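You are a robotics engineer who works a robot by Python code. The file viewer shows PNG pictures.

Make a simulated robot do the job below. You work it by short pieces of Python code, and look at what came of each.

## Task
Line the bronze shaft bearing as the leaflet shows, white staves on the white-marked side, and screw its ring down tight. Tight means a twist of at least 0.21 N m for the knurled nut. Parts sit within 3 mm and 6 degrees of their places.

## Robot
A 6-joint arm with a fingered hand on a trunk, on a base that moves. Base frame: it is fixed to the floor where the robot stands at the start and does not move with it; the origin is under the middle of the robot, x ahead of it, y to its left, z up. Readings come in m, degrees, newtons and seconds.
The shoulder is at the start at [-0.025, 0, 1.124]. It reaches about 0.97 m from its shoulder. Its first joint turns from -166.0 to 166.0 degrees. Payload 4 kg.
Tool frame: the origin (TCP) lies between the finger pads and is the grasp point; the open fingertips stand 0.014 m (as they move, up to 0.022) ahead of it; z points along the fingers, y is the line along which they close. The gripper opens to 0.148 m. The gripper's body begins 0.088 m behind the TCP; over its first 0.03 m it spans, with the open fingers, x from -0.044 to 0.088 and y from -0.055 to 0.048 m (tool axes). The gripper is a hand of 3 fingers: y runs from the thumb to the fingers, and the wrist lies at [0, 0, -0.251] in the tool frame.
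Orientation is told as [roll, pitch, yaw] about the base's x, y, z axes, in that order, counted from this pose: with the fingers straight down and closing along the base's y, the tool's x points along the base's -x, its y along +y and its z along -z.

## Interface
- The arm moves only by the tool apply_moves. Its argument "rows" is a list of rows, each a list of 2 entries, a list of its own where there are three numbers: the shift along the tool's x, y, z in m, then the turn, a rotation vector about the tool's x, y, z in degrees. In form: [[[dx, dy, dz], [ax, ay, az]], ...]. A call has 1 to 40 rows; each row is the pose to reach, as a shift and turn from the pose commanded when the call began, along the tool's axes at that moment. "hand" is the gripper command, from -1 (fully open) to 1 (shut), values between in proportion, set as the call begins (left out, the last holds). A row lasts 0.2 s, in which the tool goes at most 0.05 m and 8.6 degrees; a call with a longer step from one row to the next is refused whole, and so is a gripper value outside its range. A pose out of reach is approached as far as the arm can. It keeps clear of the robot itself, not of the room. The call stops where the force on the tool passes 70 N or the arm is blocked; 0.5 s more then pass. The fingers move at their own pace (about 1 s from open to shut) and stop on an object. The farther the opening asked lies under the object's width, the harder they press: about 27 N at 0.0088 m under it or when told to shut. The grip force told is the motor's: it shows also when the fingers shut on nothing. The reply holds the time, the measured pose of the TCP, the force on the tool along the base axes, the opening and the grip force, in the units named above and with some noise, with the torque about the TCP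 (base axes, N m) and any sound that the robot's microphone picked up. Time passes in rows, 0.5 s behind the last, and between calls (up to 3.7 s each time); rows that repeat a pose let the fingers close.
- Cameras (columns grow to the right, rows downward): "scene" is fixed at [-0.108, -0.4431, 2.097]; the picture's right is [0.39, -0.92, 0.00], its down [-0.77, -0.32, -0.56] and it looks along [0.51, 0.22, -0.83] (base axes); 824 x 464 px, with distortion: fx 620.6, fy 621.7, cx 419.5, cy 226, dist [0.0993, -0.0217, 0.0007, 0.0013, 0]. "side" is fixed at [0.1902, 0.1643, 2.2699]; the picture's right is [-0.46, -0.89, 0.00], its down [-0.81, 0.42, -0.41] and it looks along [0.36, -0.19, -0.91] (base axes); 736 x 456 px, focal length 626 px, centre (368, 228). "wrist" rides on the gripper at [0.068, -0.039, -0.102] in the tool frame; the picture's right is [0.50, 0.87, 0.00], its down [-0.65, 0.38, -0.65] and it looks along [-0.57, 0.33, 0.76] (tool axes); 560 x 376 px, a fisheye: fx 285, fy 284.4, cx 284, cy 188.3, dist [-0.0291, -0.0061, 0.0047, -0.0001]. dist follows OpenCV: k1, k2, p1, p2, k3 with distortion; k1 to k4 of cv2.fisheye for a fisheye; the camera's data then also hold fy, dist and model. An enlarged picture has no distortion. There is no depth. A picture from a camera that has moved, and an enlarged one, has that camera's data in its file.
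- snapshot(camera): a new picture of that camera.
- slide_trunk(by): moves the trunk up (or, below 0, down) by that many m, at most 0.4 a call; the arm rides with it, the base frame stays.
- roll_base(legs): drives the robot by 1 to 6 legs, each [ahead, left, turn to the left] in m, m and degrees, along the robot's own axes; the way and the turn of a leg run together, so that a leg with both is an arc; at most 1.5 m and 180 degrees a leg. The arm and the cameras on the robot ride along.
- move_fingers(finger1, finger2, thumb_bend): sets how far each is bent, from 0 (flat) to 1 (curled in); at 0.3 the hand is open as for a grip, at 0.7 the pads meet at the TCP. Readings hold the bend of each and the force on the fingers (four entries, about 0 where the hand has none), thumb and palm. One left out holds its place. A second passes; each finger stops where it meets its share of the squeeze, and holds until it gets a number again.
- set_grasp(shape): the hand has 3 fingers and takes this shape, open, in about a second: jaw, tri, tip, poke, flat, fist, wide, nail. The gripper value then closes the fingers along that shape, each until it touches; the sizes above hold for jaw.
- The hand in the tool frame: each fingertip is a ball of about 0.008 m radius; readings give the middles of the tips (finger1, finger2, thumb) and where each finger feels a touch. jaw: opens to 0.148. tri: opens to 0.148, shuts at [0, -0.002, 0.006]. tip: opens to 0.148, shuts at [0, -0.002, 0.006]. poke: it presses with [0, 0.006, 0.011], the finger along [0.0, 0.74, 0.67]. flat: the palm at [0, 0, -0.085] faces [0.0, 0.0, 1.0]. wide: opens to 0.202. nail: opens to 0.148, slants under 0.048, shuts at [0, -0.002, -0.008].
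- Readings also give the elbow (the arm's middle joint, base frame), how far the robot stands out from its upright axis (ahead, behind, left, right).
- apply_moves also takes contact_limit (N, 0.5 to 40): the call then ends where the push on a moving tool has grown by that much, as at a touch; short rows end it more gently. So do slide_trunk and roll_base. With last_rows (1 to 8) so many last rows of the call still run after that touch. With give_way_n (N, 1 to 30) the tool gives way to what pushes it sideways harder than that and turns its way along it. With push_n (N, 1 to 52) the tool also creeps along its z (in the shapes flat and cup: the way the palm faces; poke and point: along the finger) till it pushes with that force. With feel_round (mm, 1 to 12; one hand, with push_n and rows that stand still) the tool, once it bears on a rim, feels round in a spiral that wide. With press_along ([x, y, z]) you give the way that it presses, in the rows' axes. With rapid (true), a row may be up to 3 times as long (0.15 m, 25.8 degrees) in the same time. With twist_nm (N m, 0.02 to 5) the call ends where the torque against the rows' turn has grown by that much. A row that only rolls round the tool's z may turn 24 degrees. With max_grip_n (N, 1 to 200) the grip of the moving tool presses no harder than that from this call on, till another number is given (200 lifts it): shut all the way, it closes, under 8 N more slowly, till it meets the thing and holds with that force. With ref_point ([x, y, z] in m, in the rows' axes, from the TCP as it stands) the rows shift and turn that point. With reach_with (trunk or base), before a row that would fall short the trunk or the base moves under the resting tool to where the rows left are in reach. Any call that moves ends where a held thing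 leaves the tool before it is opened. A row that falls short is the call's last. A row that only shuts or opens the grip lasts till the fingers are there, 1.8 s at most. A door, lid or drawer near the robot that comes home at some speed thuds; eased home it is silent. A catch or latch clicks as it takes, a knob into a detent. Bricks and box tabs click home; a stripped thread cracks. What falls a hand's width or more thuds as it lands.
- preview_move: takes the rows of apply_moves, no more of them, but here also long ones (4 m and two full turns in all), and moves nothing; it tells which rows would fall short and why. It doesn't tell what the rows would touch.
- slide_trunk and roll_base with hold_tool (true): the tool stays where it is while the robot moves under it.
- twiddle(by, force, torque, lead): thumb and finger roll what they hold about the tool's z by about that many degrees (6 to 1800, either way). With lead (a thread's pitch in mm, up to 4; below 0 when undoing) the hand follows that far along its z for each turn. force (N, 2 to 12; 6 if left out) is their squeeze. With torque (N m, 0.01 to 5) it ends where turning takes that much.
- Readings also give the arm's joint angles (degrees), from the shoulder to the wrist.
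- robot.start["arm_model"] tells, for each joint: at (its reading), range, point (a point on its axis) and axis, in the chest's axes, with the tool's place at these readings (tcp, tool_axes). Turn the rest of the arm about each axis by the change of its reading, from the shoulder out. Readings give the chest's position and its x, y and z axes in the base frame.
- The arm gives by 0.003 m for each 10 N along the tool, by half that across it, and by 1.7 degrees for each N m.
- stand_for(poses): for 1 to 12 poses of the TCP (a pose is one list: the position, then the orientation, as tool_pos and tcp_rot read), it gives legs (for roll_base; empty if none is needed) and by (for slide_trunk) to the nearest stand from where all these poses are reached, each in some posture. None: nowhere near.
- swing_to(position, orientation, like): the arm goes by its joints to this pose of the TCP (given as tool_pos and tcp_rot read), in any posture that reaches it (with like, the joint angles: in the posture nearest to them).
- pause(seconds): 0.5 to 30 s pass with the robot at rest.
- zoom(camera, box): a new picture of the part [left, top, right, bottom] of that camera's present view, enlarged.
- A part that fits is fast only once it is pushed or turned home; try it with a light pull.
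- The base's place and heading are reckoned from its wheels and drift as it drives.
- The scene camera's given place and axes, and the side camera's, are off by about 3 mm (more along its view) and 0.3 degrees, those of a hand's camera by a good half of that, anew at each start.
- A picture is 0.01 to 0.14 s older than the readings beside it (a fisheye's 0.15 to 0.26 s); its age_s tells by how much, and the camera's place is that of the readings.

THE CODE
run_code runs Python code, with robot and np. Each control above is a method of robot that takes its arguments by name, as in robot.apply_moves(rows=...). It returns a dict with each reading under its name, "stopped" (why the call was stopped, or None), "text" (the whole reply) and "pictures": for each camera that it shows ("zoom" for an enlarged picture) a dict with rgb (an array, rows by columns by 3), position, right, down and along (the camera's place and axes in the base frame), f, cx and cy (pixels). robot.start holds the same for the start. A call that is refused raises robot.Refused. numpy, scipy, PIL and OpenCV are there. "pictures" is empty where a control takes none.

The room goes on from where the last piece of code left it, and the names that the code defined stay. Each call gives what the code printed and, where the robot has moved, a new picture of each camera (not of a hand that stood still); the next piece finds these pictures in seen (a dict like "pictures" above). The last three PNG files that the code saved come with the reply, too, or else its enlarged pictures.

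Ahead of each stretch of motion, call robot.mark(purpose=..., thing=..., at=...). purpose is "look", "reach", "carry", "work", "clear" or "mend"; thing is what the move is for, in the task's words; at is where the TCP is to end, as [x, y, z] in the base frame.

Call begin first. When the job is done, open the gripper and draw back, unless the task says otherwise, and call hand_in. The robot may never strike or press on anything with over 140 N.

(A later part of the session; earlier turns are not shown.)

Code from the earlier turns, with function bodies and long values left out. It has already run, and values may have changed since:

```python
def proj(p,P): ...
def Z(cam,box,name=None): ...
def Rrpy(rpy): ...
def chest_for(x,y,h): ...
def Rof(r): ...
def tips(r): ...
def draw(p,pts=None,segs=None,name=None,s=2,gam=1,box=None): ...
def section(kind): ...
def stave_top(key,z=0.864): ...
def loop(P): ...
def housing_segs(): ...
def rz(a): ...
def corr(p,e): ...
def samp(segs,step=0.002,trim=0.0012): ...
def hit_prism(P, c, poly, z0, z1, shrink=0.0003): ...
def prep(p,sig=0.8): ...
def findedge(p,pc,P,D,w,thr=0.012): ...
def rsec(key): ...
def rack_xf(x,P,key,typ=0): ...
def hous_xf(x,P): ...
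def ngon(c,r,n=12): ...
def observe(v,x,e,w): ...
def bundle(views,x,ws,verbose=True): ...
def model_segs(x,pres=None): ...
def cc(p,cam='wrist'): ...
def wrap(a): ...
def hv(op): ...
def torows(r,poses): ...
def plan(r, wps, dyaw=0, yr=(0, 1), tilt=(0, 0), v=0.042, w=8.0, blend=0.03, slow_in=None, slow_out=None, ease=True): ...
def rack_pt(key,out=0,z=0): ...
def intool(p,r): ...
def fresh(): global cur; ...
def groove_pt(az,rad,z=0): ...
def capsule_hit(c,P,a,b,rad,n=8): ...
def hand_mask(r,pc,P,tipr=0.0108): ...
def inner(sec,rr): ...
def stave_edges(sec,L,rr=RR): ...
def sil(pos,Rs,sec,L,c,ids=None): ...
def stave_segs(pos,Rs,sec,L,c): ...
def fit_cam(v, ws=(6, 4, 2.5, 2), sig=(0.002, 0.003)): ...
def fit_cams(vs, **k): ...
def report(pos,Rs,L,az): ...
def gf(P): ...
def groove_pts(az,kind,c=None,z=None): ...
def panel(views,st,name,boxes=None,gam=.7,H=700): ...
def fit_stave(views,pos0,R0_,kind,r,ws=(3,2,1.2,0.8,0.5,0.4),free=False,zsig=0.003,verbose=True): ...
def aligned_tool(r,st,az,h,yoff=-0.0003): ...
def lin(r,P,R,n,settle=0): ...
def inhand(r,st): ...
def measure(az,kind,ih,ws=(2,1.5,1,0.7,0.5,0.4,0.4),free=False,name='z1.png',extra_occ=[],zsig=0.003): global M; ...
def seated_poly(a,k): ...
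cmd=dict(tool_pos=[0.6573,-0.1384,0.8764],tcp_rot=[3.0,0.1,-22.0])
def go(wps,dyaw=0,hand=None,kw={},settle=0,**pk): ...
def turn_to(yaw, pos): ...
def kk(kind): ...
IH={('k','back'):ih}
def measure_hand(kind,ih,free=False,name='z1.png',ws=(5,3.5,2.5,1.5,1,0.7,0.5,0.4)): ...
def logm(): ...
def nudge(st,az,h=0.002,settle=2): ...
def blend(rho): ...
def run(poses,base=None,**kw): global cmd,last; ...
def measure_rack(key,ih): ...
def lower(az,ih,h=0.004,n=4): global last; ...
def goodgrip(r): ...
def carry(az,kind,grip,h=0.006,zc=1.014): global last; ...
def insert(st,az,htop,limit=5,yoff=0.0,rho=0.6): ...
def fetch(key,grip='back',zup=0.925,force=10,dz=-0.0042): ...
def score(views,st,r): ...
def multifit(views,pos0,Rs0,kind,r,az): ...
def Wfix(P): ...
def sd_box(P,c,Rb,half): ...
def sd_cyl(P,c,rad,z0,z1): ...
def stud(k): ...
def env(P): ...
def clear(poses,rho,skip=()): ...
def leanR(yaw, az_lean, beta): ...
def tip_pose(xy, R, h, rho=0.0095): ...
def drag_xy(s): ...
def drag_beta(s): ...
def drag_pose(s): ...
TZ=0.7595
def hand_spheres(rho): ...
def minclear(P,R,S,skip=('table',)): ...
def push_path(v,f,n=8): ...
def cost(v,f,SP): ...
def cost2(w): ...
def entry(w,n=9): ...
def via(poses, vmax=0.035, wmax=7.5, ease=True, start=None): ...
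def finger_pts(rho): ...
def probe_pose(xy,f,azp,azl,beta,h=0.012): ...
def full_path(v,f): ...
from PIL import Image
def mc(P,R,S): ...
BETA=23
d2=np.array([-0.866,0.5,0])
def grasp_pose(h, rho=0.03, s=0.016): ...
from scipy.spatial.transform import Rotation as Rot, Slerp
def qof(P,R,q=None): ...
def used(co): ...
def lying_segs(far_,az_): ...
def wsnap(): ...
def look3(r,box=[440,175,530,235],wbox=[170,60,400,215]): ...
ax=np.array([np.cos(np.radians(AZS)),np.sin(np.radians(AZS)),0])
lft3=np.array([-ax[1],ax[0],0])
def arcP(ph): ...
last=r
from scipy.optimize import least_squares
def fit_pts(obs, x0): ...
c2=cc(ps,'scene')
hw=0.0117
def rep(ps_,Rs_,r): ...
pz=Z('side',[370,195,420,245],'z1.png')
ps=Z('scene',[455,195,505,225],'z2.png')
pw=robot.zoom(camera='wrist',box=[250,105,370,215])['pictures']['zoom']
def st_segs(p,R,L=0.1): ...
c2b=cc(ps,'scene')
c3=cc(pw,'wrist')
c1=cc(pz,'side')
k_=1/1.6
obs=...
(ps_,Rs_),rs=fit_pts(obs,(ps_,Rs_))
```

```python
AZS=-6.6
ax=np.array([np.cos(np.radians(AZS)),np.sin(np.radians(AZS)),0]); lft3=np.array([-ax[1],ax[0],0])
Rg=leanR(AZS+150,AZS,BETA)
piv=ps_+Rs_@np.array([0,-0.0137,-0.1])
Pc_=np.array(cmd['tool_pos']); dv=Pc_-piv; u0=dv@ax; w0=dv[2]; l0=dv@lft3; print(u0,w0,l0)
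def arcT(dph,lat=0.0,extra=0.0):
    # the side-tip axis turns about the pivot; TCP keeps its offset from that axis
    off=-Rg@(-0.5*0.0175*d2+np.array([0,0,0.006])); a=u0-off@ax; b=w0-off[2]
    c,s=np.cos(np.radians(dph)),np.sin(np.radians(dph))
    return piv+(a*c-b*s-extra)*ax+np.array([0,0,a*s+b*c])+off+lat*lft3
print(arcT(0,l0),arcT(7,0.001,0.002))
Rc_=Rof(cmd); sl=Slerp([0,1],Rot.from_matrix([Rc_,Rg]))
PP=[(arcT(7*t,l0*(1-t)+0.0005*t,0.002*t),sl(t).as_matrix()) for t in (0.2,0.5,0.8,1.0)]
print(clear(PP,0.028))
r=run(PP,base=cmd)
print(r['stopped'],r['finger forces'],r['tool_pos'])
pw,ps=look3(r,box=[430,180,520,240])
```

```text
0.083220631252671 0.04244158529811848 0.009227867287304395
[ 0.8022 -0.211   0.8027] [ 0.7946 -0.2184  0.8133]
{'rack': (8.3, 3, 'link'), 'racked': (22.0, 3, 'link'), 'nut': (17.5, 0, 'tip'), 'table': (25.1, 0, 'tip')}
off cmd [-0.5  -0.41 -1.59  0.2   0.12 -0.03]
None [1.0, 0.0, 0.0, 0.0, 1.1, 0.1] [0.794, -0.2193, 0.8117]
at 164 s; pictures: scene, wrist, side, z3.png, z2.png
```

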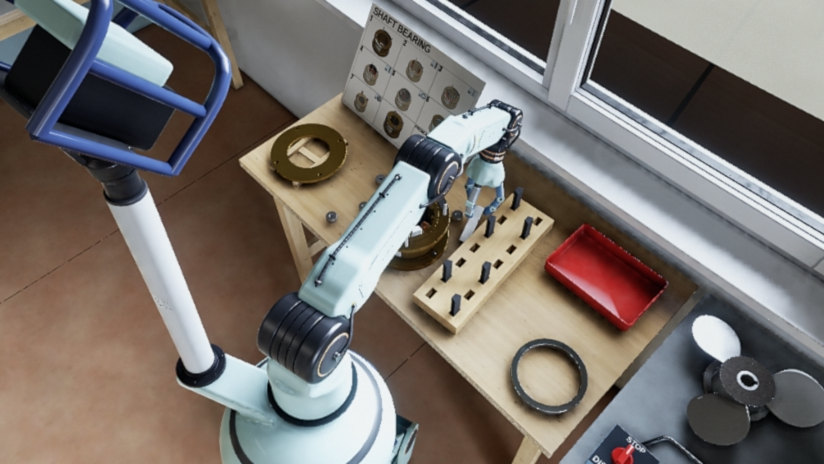

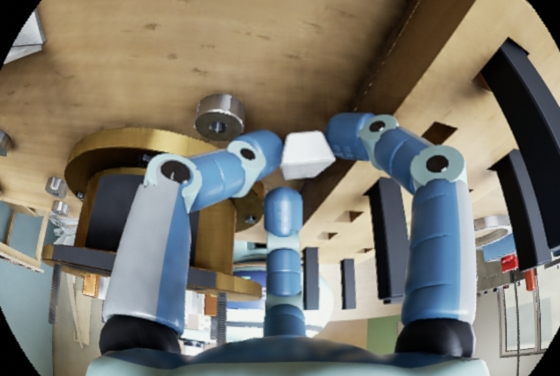

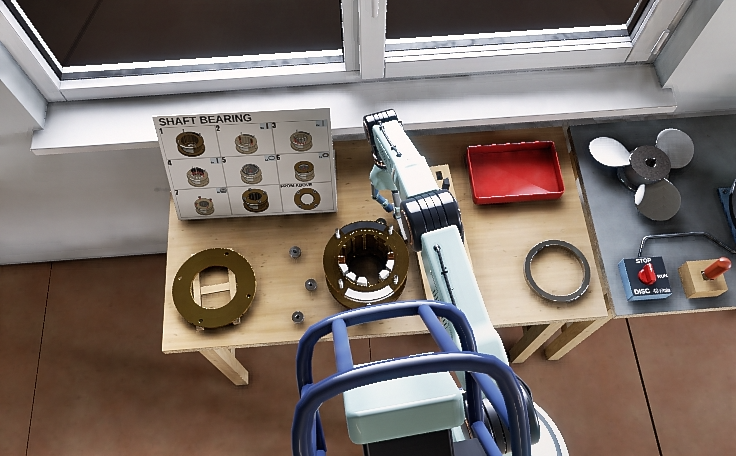

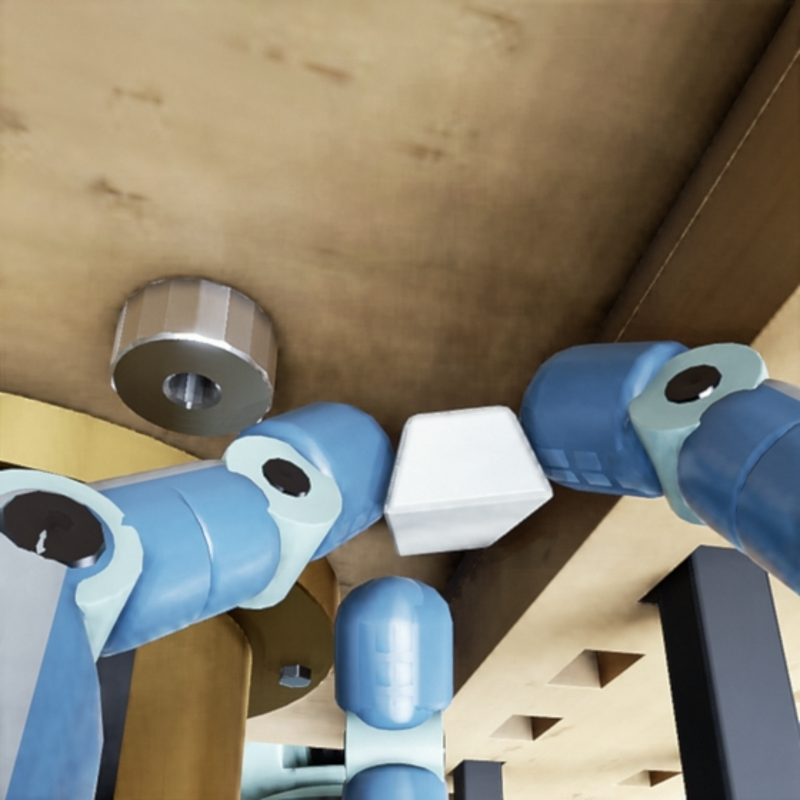

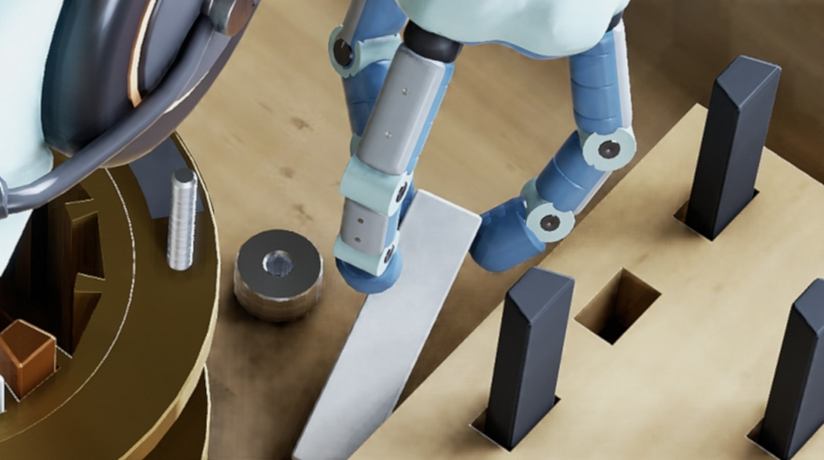

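```python
ps=Z('scene',[445,195,525,250],'z2.png')
pw=robot.zoom(camera='wrist',box=[250,105,370,215])['pictures']['zoom']; Image.fromarray(pw['rgb']).resize((896,896)).save('z3.png')
pz=Z('side',[375,195,435,255],'z1.png')
```

```text
at 164 s; pictures: z2.png, z3.png, z1.png
```

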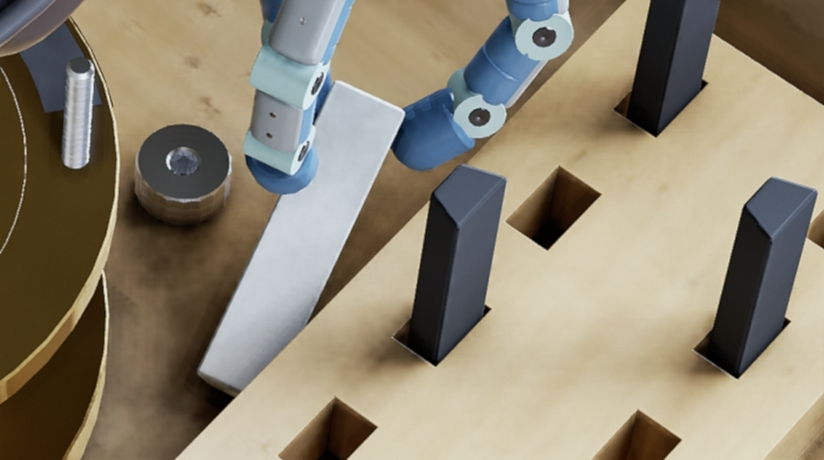

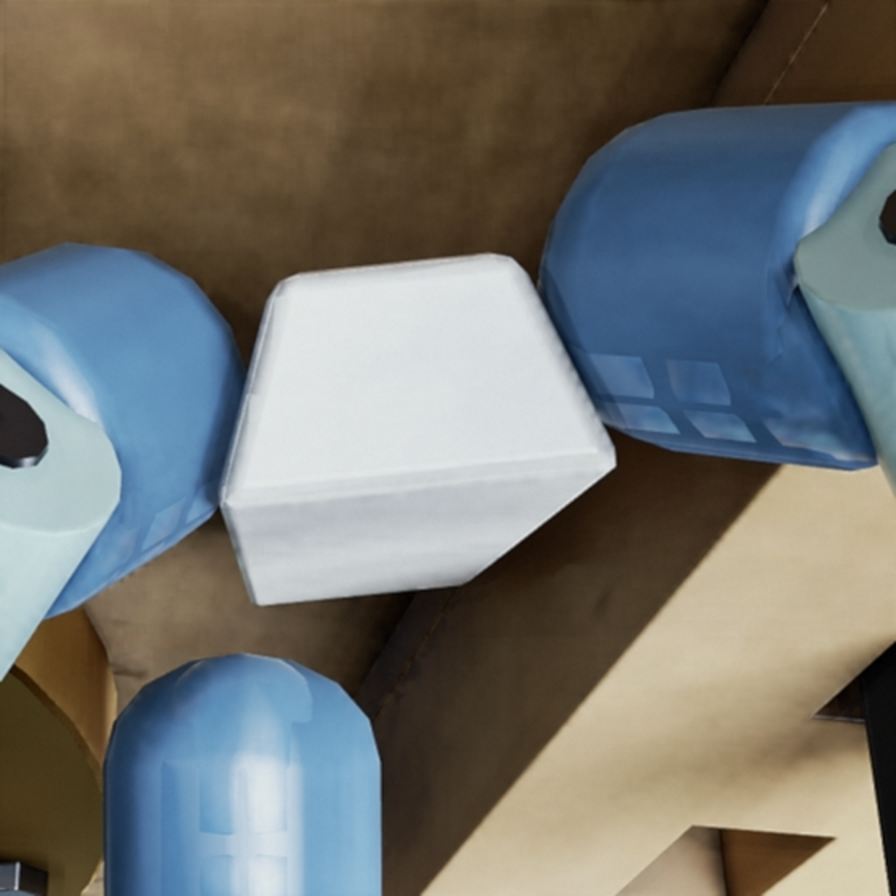

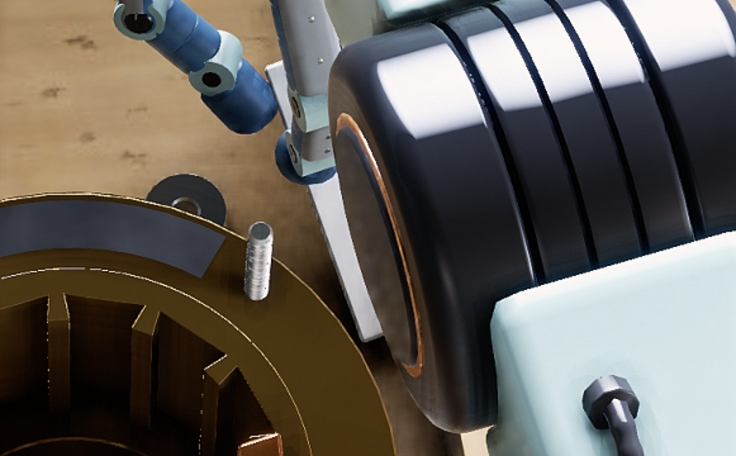

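```python
c2=cc(ps,'scene');c3=cc(pw,'wrist');c1=cc(pz,'side');k_=1/1.6
obs=[(c2,(337,80),(hw,0,0),1),(c2,(405,111),(-hw,0,0),1),(c2,(198,372),(hw,0,-0.099),1),(c1,(265,67),(hw,0,0),1),(c1,(363,341),(hw,0,-0.099),1),
 (c3,(220*k_,501*k_),(hw,0,0),0.5),(c3,(617*k_,463*k_),(-hw,0,0),0.5),(c3,(275*k_,277*k_),(0.007,-0.0137,0),0.5),(c3,(515*k_,252*k_),(-0.007,-0.0137,0),0.5),(c3,(467*k_,584*k_),(-hw,0,-0.099),0.5),(c3,(256*k_,605*k_),(hw,0,-0.099),0.5)]
(ps_,Rs_),rs=fit_pts(obs,(ps_,Rs_))
print(ps_,np.round(rs,1)); rep(ps_,Rs_,last)
print(env(np.array([ps_+Rs_@np.array([-0.0121,0,-0.1])]))['rack'])
```

```text
[ 0.8035 -0.2292  0.8124] [-3.2 -1.2 -0.7 -1.  -1.8 -0.4 -1.4  1.6 -0.9  0.1  2.1  2.2  0.5  0.7  1.7 -1.5 -0.3 -1.9  1.8 -0.3  0.8  0.4]
az -5.314269240299007 elev 24.314725112968222 roll 5.402649247003255 near bottom [ 0.7185 -0.2199  0.7588]
tips in stave frame (left, above back, from end) [[-15.6  -9.2  -5.1]
 [ 12.3  16.1 -29. ]
 [ 16.1  -5.  -10.8]]
[0.0001]
at 164 s; pictures: none, as the robot has not moved
```

```python
piv=ps_+Rs_@np.array([0,-0.0137,-0.1])
AZS=-3.0
ax=np.array([np.cos(np.radians(AZS)),np.sin(np.radians(AZS)),0]); lft3=np.array([-ax[1],ax[0],0])
Rg=leanR(AZS+150,AZS,BETA)
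Pc_=np.array(cmd['tool_pos']); dv=Pc_-piv; u0=dv@ax; w0=dv[2]; l0=dv@lft3; print(u0,w0,l0)
Rc_=Rof(cmd); sl=Slerp([0,1],Rot.from_matrix([Rc_,Rg]))
PP=[(arcT(8*t,l0*(1-0.5*t),0.002*t),sl(min(1,1.5*t)).as_matrix()) for t in (0.15,0.4,0.7,0.9,1.0)]
print(clear(PP,0.018))
r=run(PP,base=cmd,hand=hv(0.019))
print(r['text'])
pw,ps=look3(r,box=[440,180,530,250])
```

```text
0.07580197876935327 0.05428036992694074 0.0049285871371901255
{'rack': (15.0, 0, 'link'), 'racked': (26.2, 0, 'link'), 'nut': (26.3, 0, 'tip')}
off cmd [ 1.    0.14 -1.55 -0.06 -0.05  0.  ]
time_s: 165.8
tool_pos: [0.7862, -0.2208, 0.8224]
tcp_rot: [12.0, -19.7, 144.9]
wrist_force: [-0.4, -0.7, -1.3]
ft_torque: [-0.01, -0.01, 0.0]
opening: 0.0195
grasp_force: 0.1
shape: jaw
bend: [0.65, 0.65, 0.64]
finger forces: [0.6, 0.1, 0.0, 0.0, 0.5, 0.1]
fingertips: [[0.0152, 0.0088, 0.0056], [-0.0155, 0.0088, 0.0057], [-0.0005, -0.0179, 0.0055]]
touch: [[0.0097, 0.0045, 0.0045], -, [0.0016, -0.0113, 0.0052]]
joint angles: [10.0, 63.5, 0.0, 52.1, -1.6, 79.6, 113.1]
elbow: [0.58, -0.1663, 1.2106]
joints allow a turn about the tool's z of: [60.0, -280.0]
trunk travel left (down, up): [-0.274, 0.043]
robot x, y, heading: [0.2405, -0.1037, -0.4]
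stands out: [0.698, 0.279, 0.35, 0.26]
chest position: [0.1881, -0.1033, 1.1287]
chest axes: [[0.991, -0.0062, -0.1334], [0.0062, 1.0, 0.0], [0.1334, -0.0008, 0.9911]]
at 166 s; pictures: scene, wrist, side, z3.png, z2.png
```

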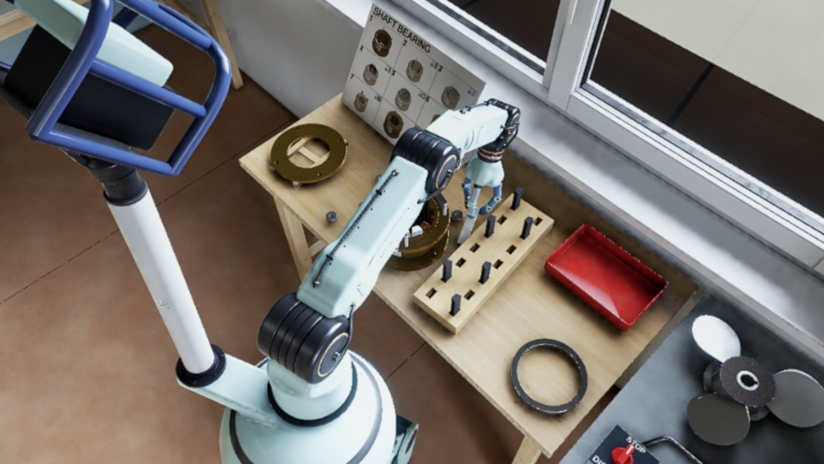

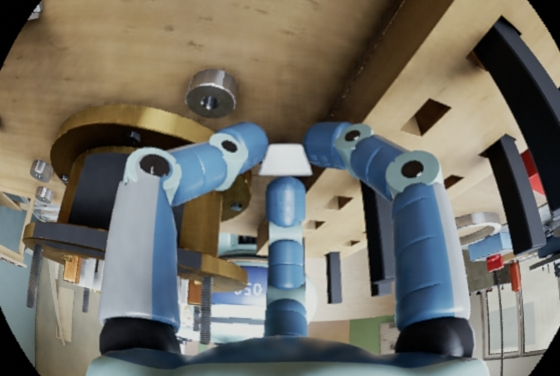

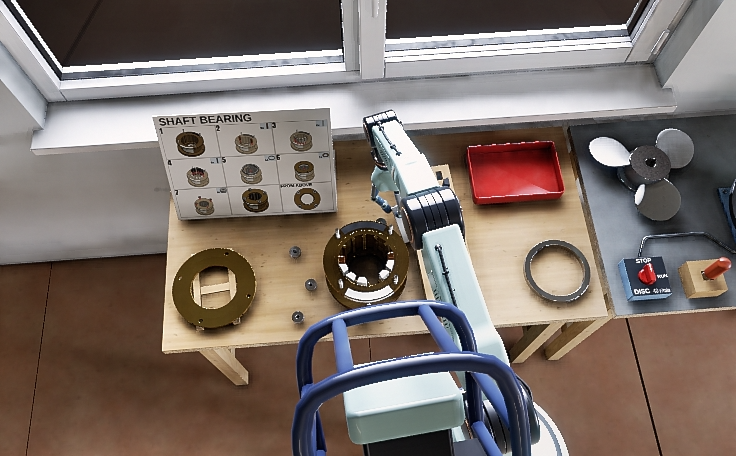

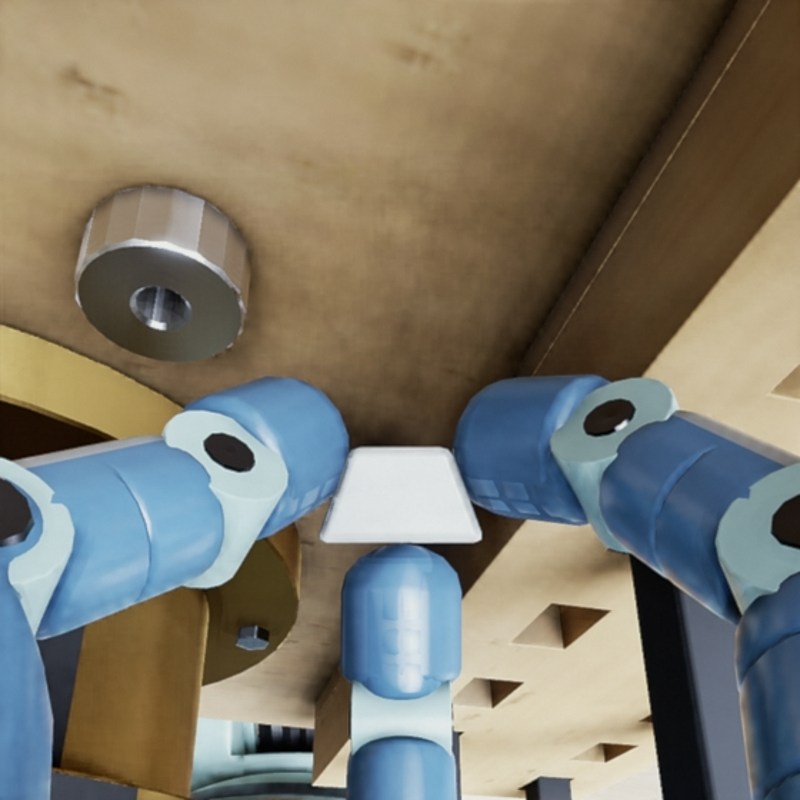

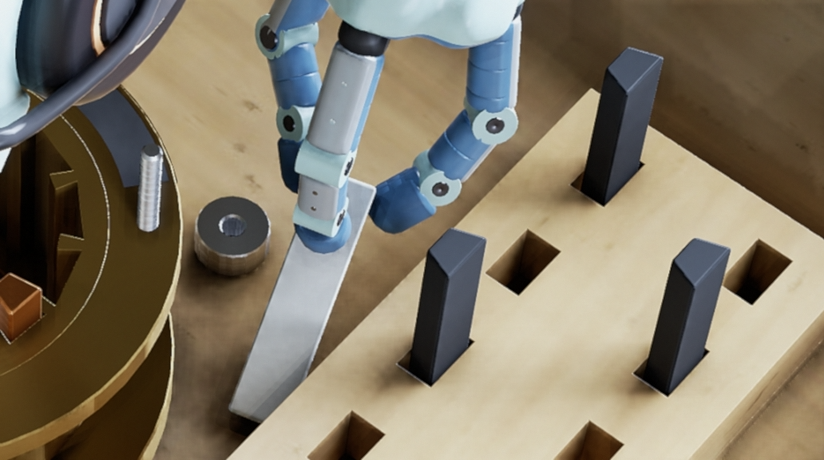

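```python
c2=cc(ps,'scene');c3=cc(pw,'wrist');k_=pw['rgb'].shape[1]/800
obs=[(c2,(376,187),(-hw,0,0),1),(c2,(229,409),(hw,0,-0.099),1),
 (c3,(319*k_,542*k_),(hw,0,0),1),(c3,(483*k_,542*k_),(-hw,0,0),1),(c3,(350*k_,448*k_),(0.007,-0.0137,0),1),(c3,(449*k_,447*k_),(-0.007,-0.0137,0),1)]
(p_,R_),rs=fit_pts(obs,(ps_,Rs_))
print(p_,np.round(rs,1)); rep(p_,R_,last)
```

```text
[ 0.7882 -0.2202  0.825 ] [-1.8 -0.9  0.2 -0.4  1.7  0.5 -1.4 -0.5  1.1 -0.  -0.3 -0.1]
az -1.2448882989456636 elev 34.11690924875003 roll -0.24623105703940443 near bottom [ 0.7131 -0.2187  0.7575]
tips in stave frame (left, above back, from end) [[-16.  -11.2  -3.4]
 [  0.   10.9 -17.6]
 [ 15.  -11.3  -2.7]]
at 166 s; pictures: none, as the robot has not moved
```

```python
ps_,Rs_=p_,R_
piv=ps_+Rs_@np.array([0,-0.0137,-0.1]); piv[2]=TZ-0.001
Pc_=np.array(cmd['tool_pos']); dv=Pc_-piv; u0=dv@ax; w0=dv[2]; l0=dv@lft3; print(u0,w0,l0)
PP=[(arcT(15*t,l0,0.008*t),Rg) for t in (0,0.05,0.15,0.3,0.45,0.6,0.75,0.9,1.0)]
print(clear(PP,0.016),PP[-1][0])
r=run(PP,base=cmd,hand=hv(0.013),max_grip_n=10)
print(r['text'])
pw,ps=look3(r,box=[440,180,530,250])
```

```text
0.0722350355267319 0.06522004259237013 0.0015343101260500973
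{'rack': (19.5, 0, 'link'), 'racked': (21.1, 8, 'link')} [ 0.7602 -0.2196  0.842 ]
off cmd [-1.96  1.3  -1.58 -0.04 -0.19 -0.13]
time_s: 168.3
tool_pos: [0.7582, -0.2183, 0.8404]
tcp_rot: [11.9, -19.6, 144.8]
wrist_force: [0.0, -0.2, -0.8]
ft_torque: [-0.04, 0.01, 0.04]
opening: 0.0167
grasp_force: 6.6
shape: jaw
bend: [0.66, 0.69, 0.65]
finger forces: [5.8, 2.2, 0.0, 0.0, 6.1, 0.0]
fingertips: [[0.0128, 0.008, 0.0061], [-0.0102, 0.0061, 0.0041], [0.0002, -0.0161, 0.0059]]
touch: [[0.0088, 0.0043, 0.0054], [-0.0051, 0.0036, 0.0058], [0.0007, -0.0115, 0.0055]]
joint angles: [10.3, 56.6, 0.0, 63.5, -1.7, 75.0, 113.0]
elbow: [0.5662, -0.1646, 1.253]
joints allow a turn about the tool's z of: [60.0, -280.0]
trunk travel left (down, up): [-0.274, 0.043]
robot x, y, heading: [0.2405, -0.1038, -0.4]
stands out: [0.672, 0.279, 0.35, 0.26]
chest position: [0.1882, -0.1033, 1.1287]
chest axes: [[0.991, -0.0062, -0.1335], [0.0062, 1.0, 0.0], [0.1335, -0.0008, 0.991]]
at 168 s; pictures: scene, wrist, side, z3.png, z2.png
```

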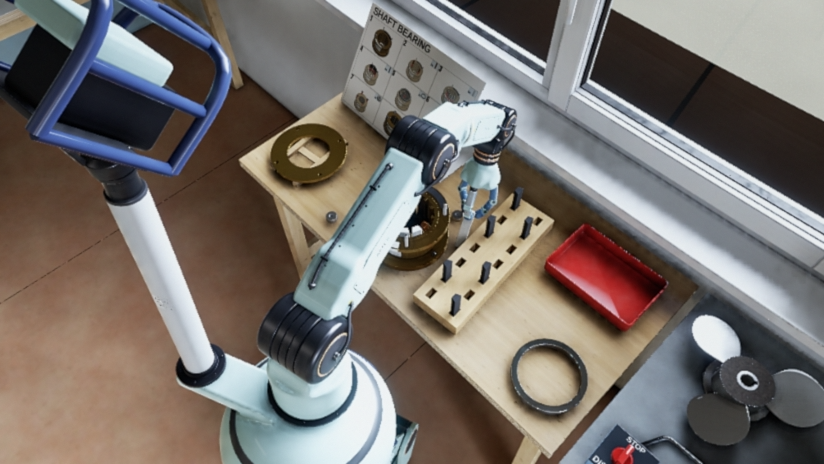

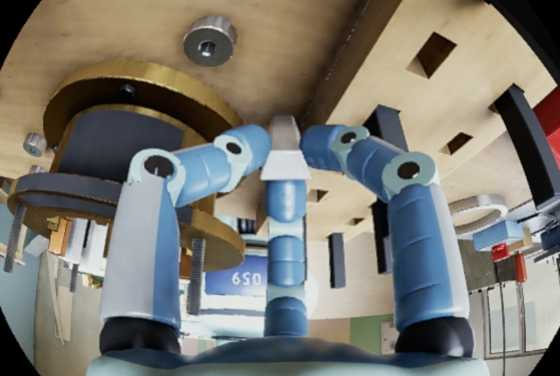

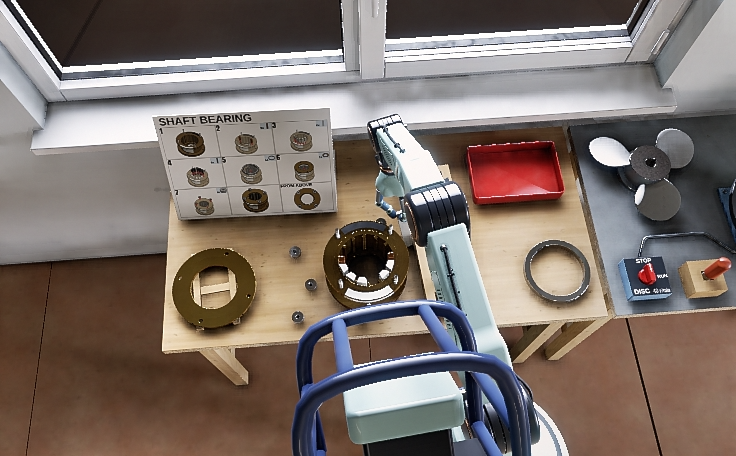

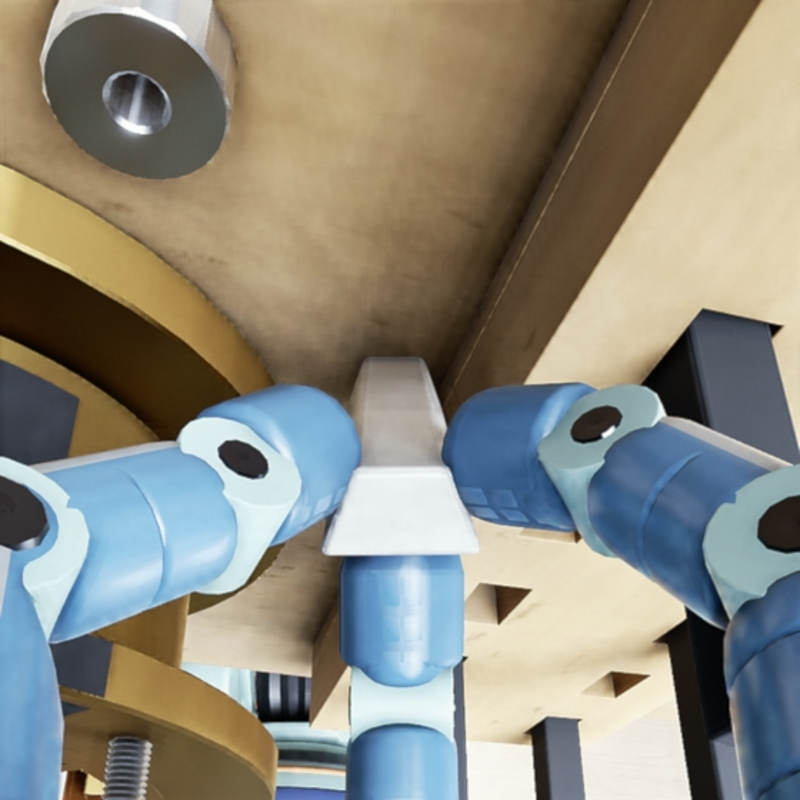

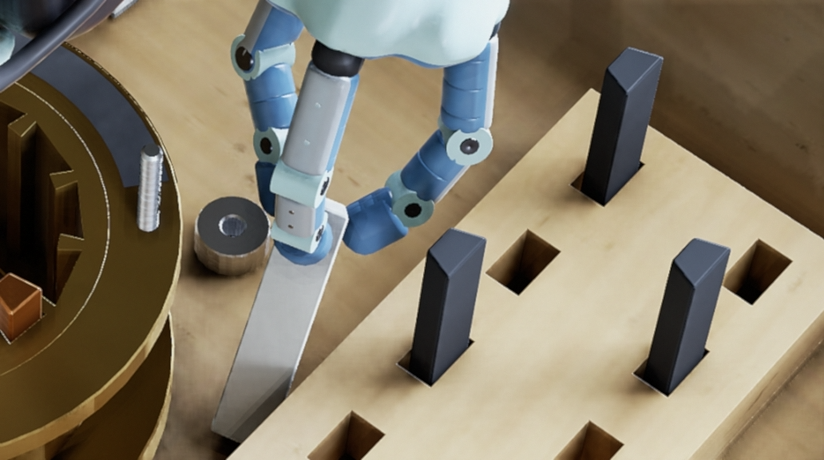

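```python
ps=Z('scene',[450,200,500,245],'z2.png')
pw=robot.zoom(camera='wrist',box=[250,105,325,190])['pictures']['zoom']; Image.fromarray(pw['rgb']).resize((840,840)).save('z3.png')
pz=Z('side',[385,200,425,250],'z1.png')
```

```text
at 168 s; pictures: z2.png, z3.png, z1.png
```

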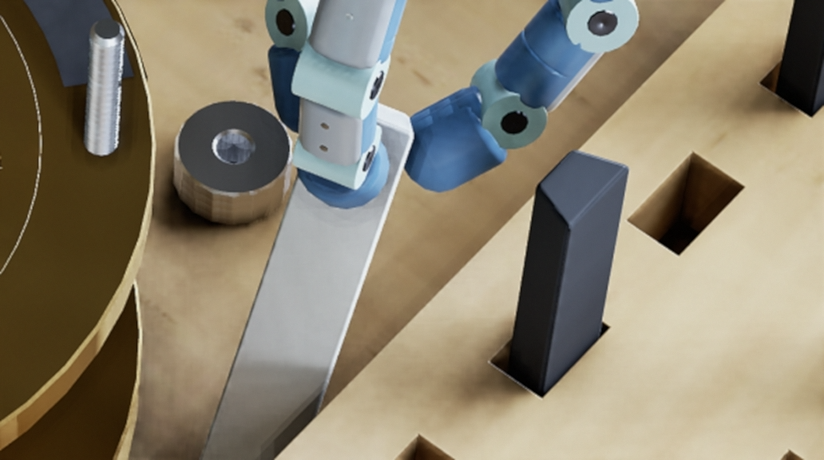

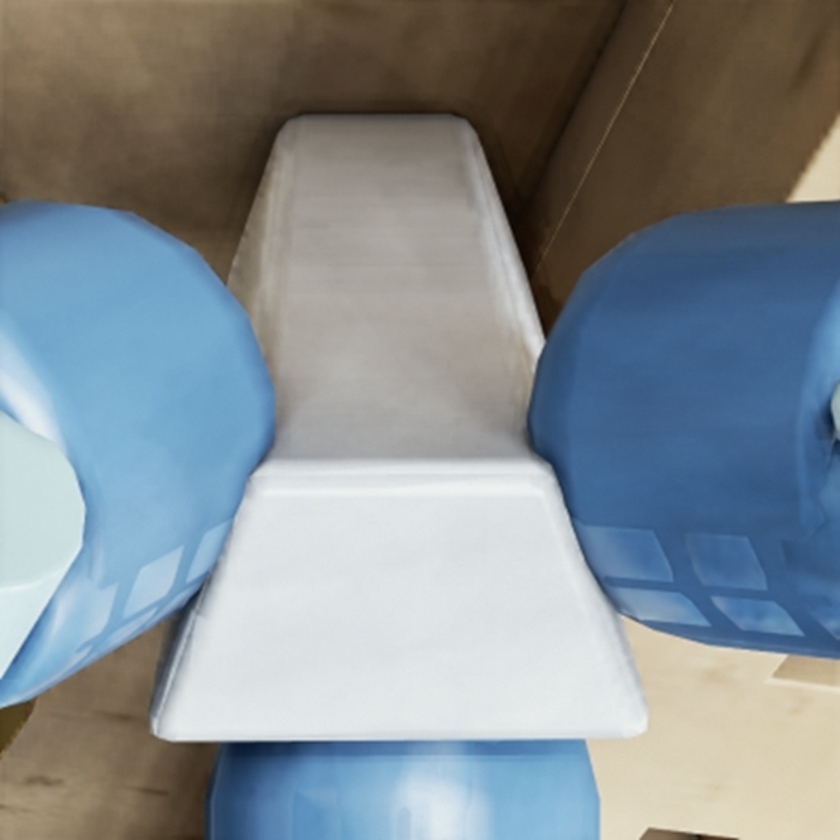

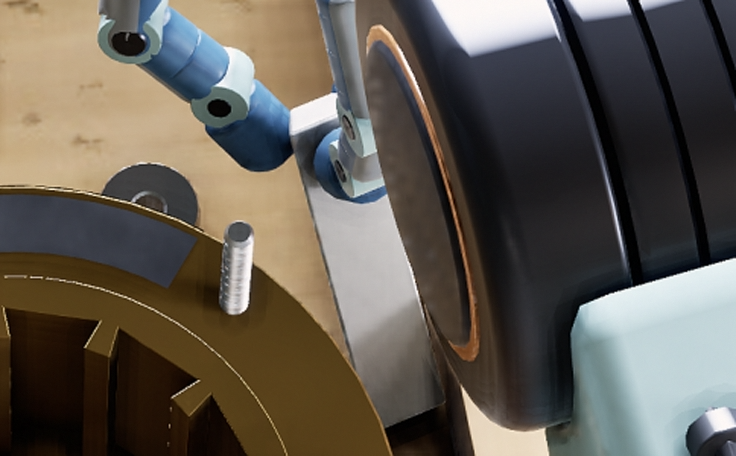

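```python
c2=cc(ps,'scene');c3=cc(pw,'wrist');c1=cc(pz,'side');k_=pw['rgb'].shape[1]/840
obs=[(c2,(413,138),(-hw,0,0),1),(c2,(409,116),(-0.007,-0.0137,0),1),(c1,(290,135),(hw,0,0),1),(c1,(291,109),(0.007,-0.0137,0),1),(c1,(444,403),(-hw,0,-0.099),1),
 (c3,(148*k_,741*k_),(hw,0,0),.5),(c3,(651*k_,738*k_),(-hw,0,0),.5),(c3,(251*k_,472*k_),(0.007,-0.0137,0),.5),(c3,(551*k_,470*k_),(-0.007,-0.0137,0),.5),(c3,(283*k_,114*k_),(0.007,-0.0137,-0.099),.5),(c3,(472*k_,114*k_),(-0.007,-0.0137,-0.099),.5)]
(p_,R_),rs=fit_pts(obs,(ps_,Rs_))
print(p_,np.round(rs,1)); rep(p_,R_,last)
print('with cmd pose',np.round(1000*((np.array(cmd['tool_pos'])+np.array(last['fingertips'])@Rof(cmd).T)-p_)@R_,1))
print(c3['position'],np.array(cmd['tool_pos'])+Rof(cmd)@np.array([0.068,-0.039,-0.102]))
```

```text
[ 0.7579 -0.2199  0.8435] [ 2.9 -1.4  3.6  2.3  4.  -2.1  1.2  0.2  3.7  0.5  0.9  0.7 -4.6  2.  -2.1 -1.6 -0.7 -0.6  0.8 -1.  -3.5 -0.7]
az -4.500654954880925 elev 50.274850214975935 roll 0.4556983301661317 near bottom [ 0.7047 -0.2156  0.7578]
tips in stave frame (left, above back, from end) [[-11.7 -10.8  -5.8]
 [  1.3   8.   -9.6]
 [ 15.5 -11.7  -5.7]]
with cmd pose [[-12.7 -11.3  -3.7]
 [  0.3   7.6  -7.5]
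 [ 14.5 -12.1  -3.6]]
[ 0.8725 -0.2257  0.9045] [ 0.8717 -0.2255  0.9051]
at 168 s; pictures: none, as the robot has not moved
```

```python
ps_,Rs_=p_,R_
piv=ps_+Rs_@np.array([0,-0.0137,-0.1]); piv[2]=TZ-0.001
Pc_=np.array(cmd['tool_pos']); dv=Pc_-piv; u0=dv@ax; w0=dv[2]; l0=dv@lft3
Rup=Rrpy([0,0,140.6]); sl=Slerp([0,1],Rot.from_matrix([Rg,Rup]))
PP=[(arcT(16*t,l0+0.002*t,-0.010*t),Rg) for t in (0,0.15,0.35,0.6,0.85)]
Pe=np.array([0.746,-0.214,0.874]); Pa=arcT(16,l0+0.002,-0.010)
PP+=[(Pa*(1-t)+Pe*t+np.array([0,0,0.004*np.sin(np.pi*t)]),sl(t).as_matrix()) for t in (0.1,0.3,0.55,0.8,0.95,1.0)]
for P,R in PP: print(np.round(P,4),np.round(P+R@np.array([0,0,0.1]),4))
print(clear(PP,0.016))
r=run(PP,base=cmd,hand=1,max_grip_n=10)
print(r['text'])
pw,ps=look3(r,box=[430,180,520,250])
```

```text
[ 0.7599 -0.2194  0.8417] [ 0.7209 -0.2174  0.7497]
[ 0.7582 -0.219   0.8442] [ 0.7192 -0.217   0.7522]
[ 0.7559 -0.2185  0.8473] [ 0.7169 -0.2164  0.7553]
[ 0.7527 -0.2178  0.8509] [ 0.7137 -0.2158  0.7588]
[ 0.7493 -0.2171  0.854 ] [ 0.7103 -0.2151  0.762 ]
[ 0.747  -0.2165  0.8588] [ 0.7117 -0.2144  0.7652]
[ 0.7468 -0.2159  0.8644] [ 0.7191 -0.214   0.7683]
[ 0.7465 -0.2152  0.8697] [ 0.7286 -0.2137  0.7713]
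[ 0.7462 -0.2145  0.8727] [ 0.7382 -0.2138  0.773 ]
[ 0.7461 -0.2141  0.8737] [ 0.7441 -0.2139  0.7737]
[ 0.746 -0.214  0.874] [ 0.746 -0.214  0.774]
{'flange': (25.1, 5, 'link'), 'stud': (27.3, 10, 'link'), 'racked': (15.5, 5, 'link')}
off cmd [-0.1  -0.9   0.6   0.17 -0.27 -0.3 ]
time_s: 171.0
tool_pos: [0.7459, -0.2149, 0.8746]
tcp_rot: [-0.3, 0.1, 140.3]
wrist_force: [0.2, -0.2, -0.5]
ft_torque: [0.03, 0.0, 0.05]
opening: 0.0178
grasp_force: 6.8
shape: jaw
bend: [0.67, 0.68, 0.65]
finger forces: [8.0, 2.2, 0.0, 0.1, 8.2, 0.0]
fingertips: [[0.0125, 0.0064, 0.0046], [-0.0112, 0.0057, 0.0045], [-0.0002, -0.0166, 0.0046]]
touch: [[0.0089, 0.0038, 0.0049], [-0.0051, 0.003, 0.0063], [0.0008, -0.011, 0.0048]]
joint angles: [11.6, 36.8, 0.0, 95.9, 2.7, 39.7, 115.6]
elbow: [0.5007, -0.1548, 1.3646]
joints allow a turn about the tool's z of: [50.0, -280.0]
trunk travel left (down, up): [-0.274, 0.043]
robot x, y, heading: [0.2404, -0.1038, -0.4]
stands out: [0.612, 0.279, 0.35, 0.26]
chest position: [0.1881, -0.1033, 1.1287]
chest axes: [[0.991, -0.0062, -0.1335], [0.0062, 1.0, 0.0], [0.1335, -0.0008, 0.9911]]
at 171 s; pictures: scene, wrist, side, z3.png, z2.png
```

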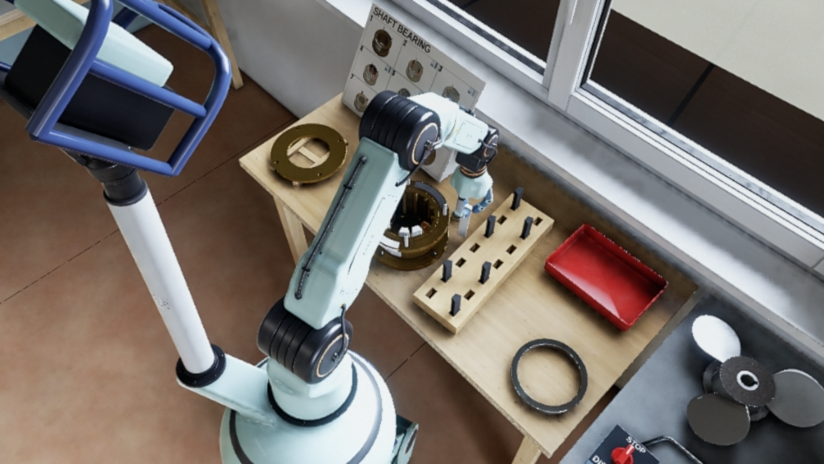

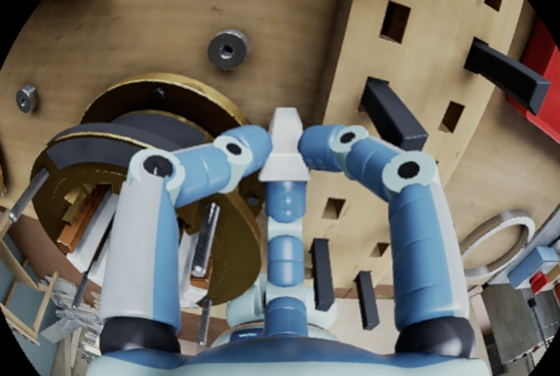

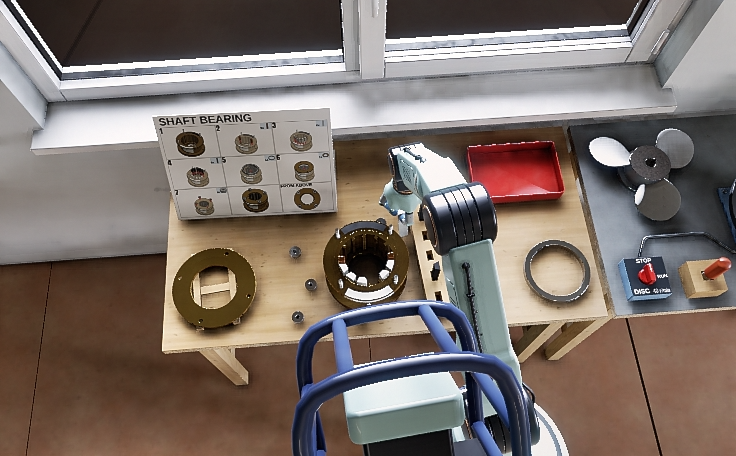

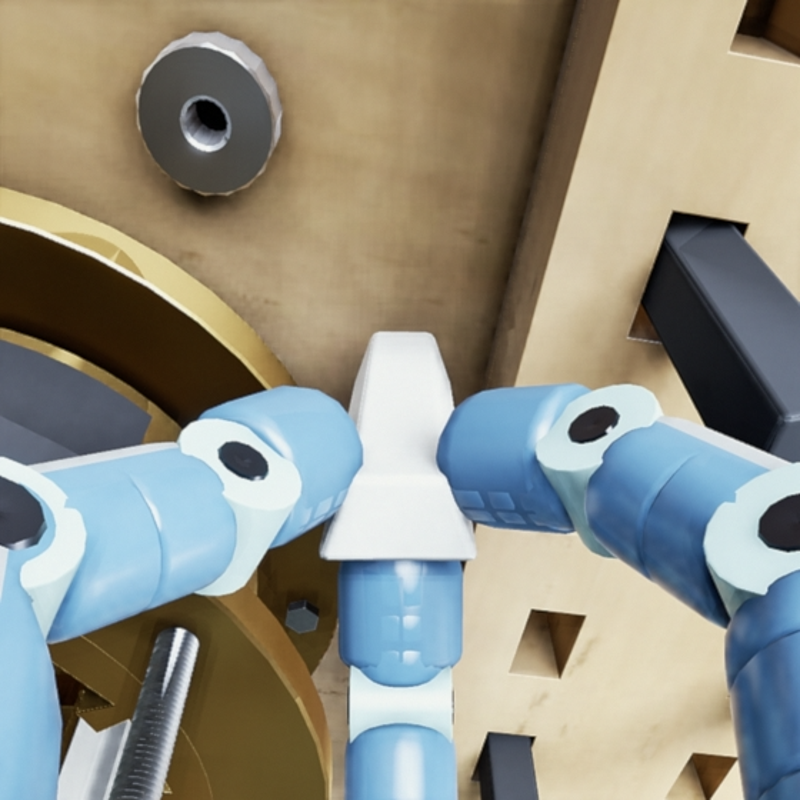

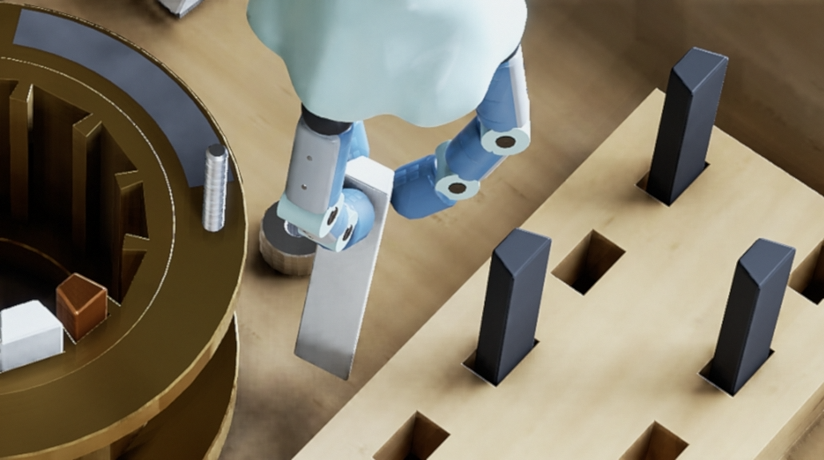

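```python
ps=Z('scene',[445,200,490,240],'z2.png')
pw=robot.zoom(camera='wrist',box=[250,102,325,187])['pictures']['zoom']; Image.fromarray(pw['rgb']).resize((840,840)).save('z3.png')
pz=Z('side',[385,195,425,245],'z1.png')
```

```text
at 171 s; pictures: z2.png, z3.png, z1.png
```

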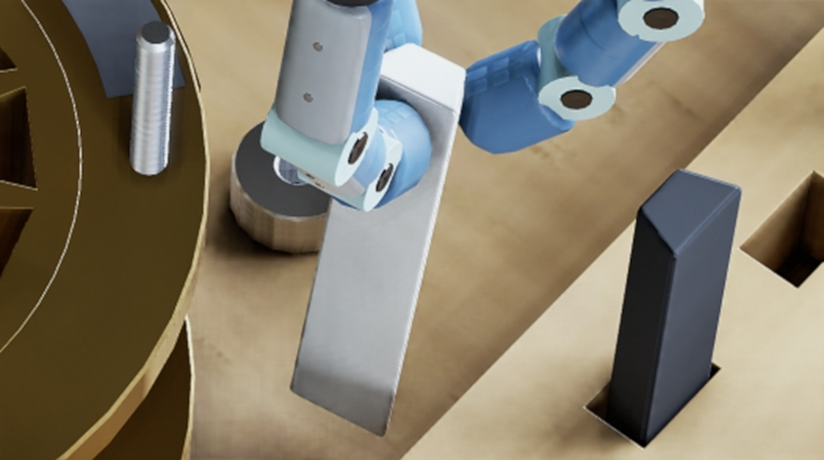

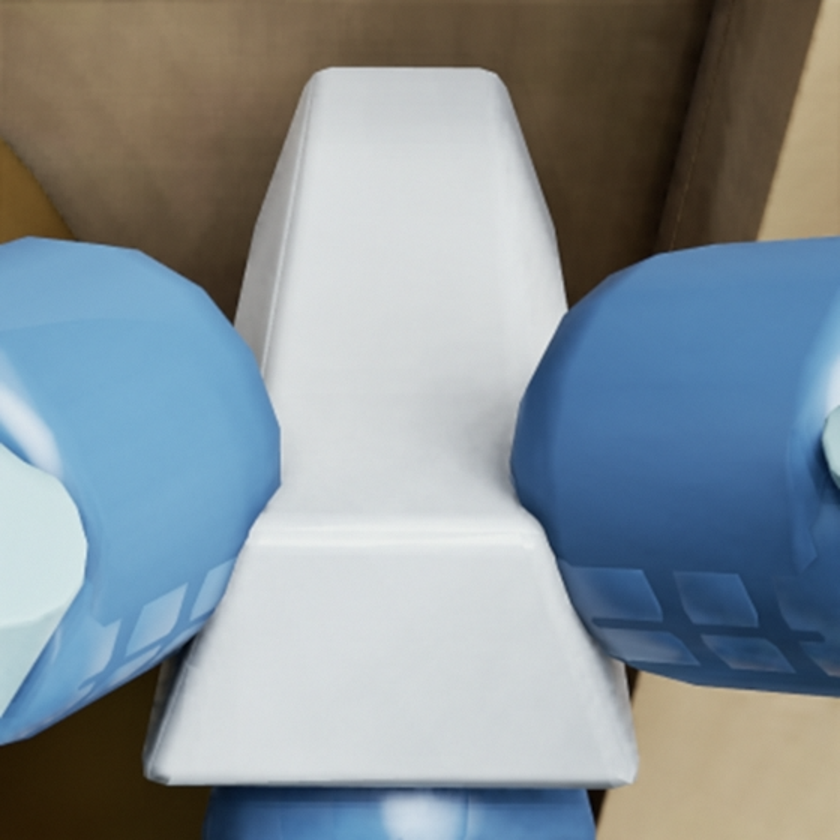

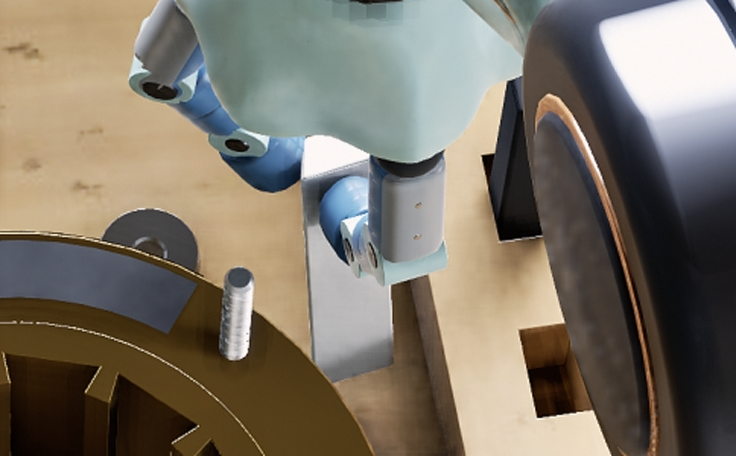

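```python
c2=cc(ps,'scene');c3=cc(pw,'wrist');c1=cc(pz,'side');k_=pw['rgb'].shape[1]/840
obs=[(c2,(460,115),(-hw,0,0),1),(c2,(465,70),(-0.007,-0.0137,0),1),(c2,(410,44),(0.007,-0.0137,0),1),(c2,(290,390),(hw,0,-0.099),1),(c2,(384,437),(-hw,0,-0.099),1),(c1,(301,179),(hw,0,0),1),(c1,(394,365),(-hw,0,-0.099),1),
 (c3,(142*k_,783*k_),(hw,0,0),.5),(c3,(639*k_,787*k_),(-hw,0,0),.5),(c3,(250*k_,528*k_),(0.007,-0.0137,0),.5),(c3,(541*k_,527*k_),(-0.007,-0.0137,0),.5),(c3,(314*k_,67*k_),(0.007,-0.0137,-0.099),.5),(c3,(497*k_,68*k_),(-0.007,-0.0137,-0.099),.5)]
(p_,R_),rs=fit_pts(obs,(np.array([0.742,-0.214,0.875]),np.c_[lft3,-ax,[0,0,1]]))
print(p_,np.round(rs,1)); rep(p_,R_,last); print(R_)
print('with cmd pose',np.round(1000*((np.array(cmd['tool_pos'])+np.array(last['fingertips'])@Rof(cmd).T)-p_)@R_,1))
print('in tool',Rof(cmd).T@(p_-cmd['tool_pos']),Rof(cmd).T@R_)
print(IH.keys())
```

```text
[ 0.7424 -0.2126  0.8756] [-5.3 -2.6 -0.1 -3.  -3.4 -4.9 -3.1  1.9 -3.9  1.3 -0.5  2.9 -1.8  1.3  5.7  2.1  1.3  0.7 -1.2 -1.4  3.3 -1.3  4.  -2.3  2.6 -3. ]
az -5.961315816889227 elev 77.69050734359686 roll -0.6199848723353432 near bottom [ 0.7344 -0.2124  0.775 ]
tips in stave frame (left, above back, from end) [[-13.6 -12.2  -3.3]
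 [ -0.8   7.3  -7.3]
 [ 12.7 -13.1  -2.7]]
[[ 0.153  -0.9652  0.212 ]
 [ 0.9882  0.1518 -0.0221]
 [-0.0108  0.2129  0.977 ]]
with cmd pose [[-12.8 -12.4  -3.8]
 [ -0.1   7.3  -7.8]
 [ 13.5 -13.1  -3.3]]
in tool [-0.0038  0.0011 -0.0016] [[-0.5096 -0.8418  0.1781]
 [-0.8603  0.4958 -0.1184]
 [ 0.0114 -0.2135 -0.9769]]
dict_keys([('k', 'back'), ('s', 'front'), ('s', 'back')])
at 171 s; pictures: none, as the robot has not moved
```

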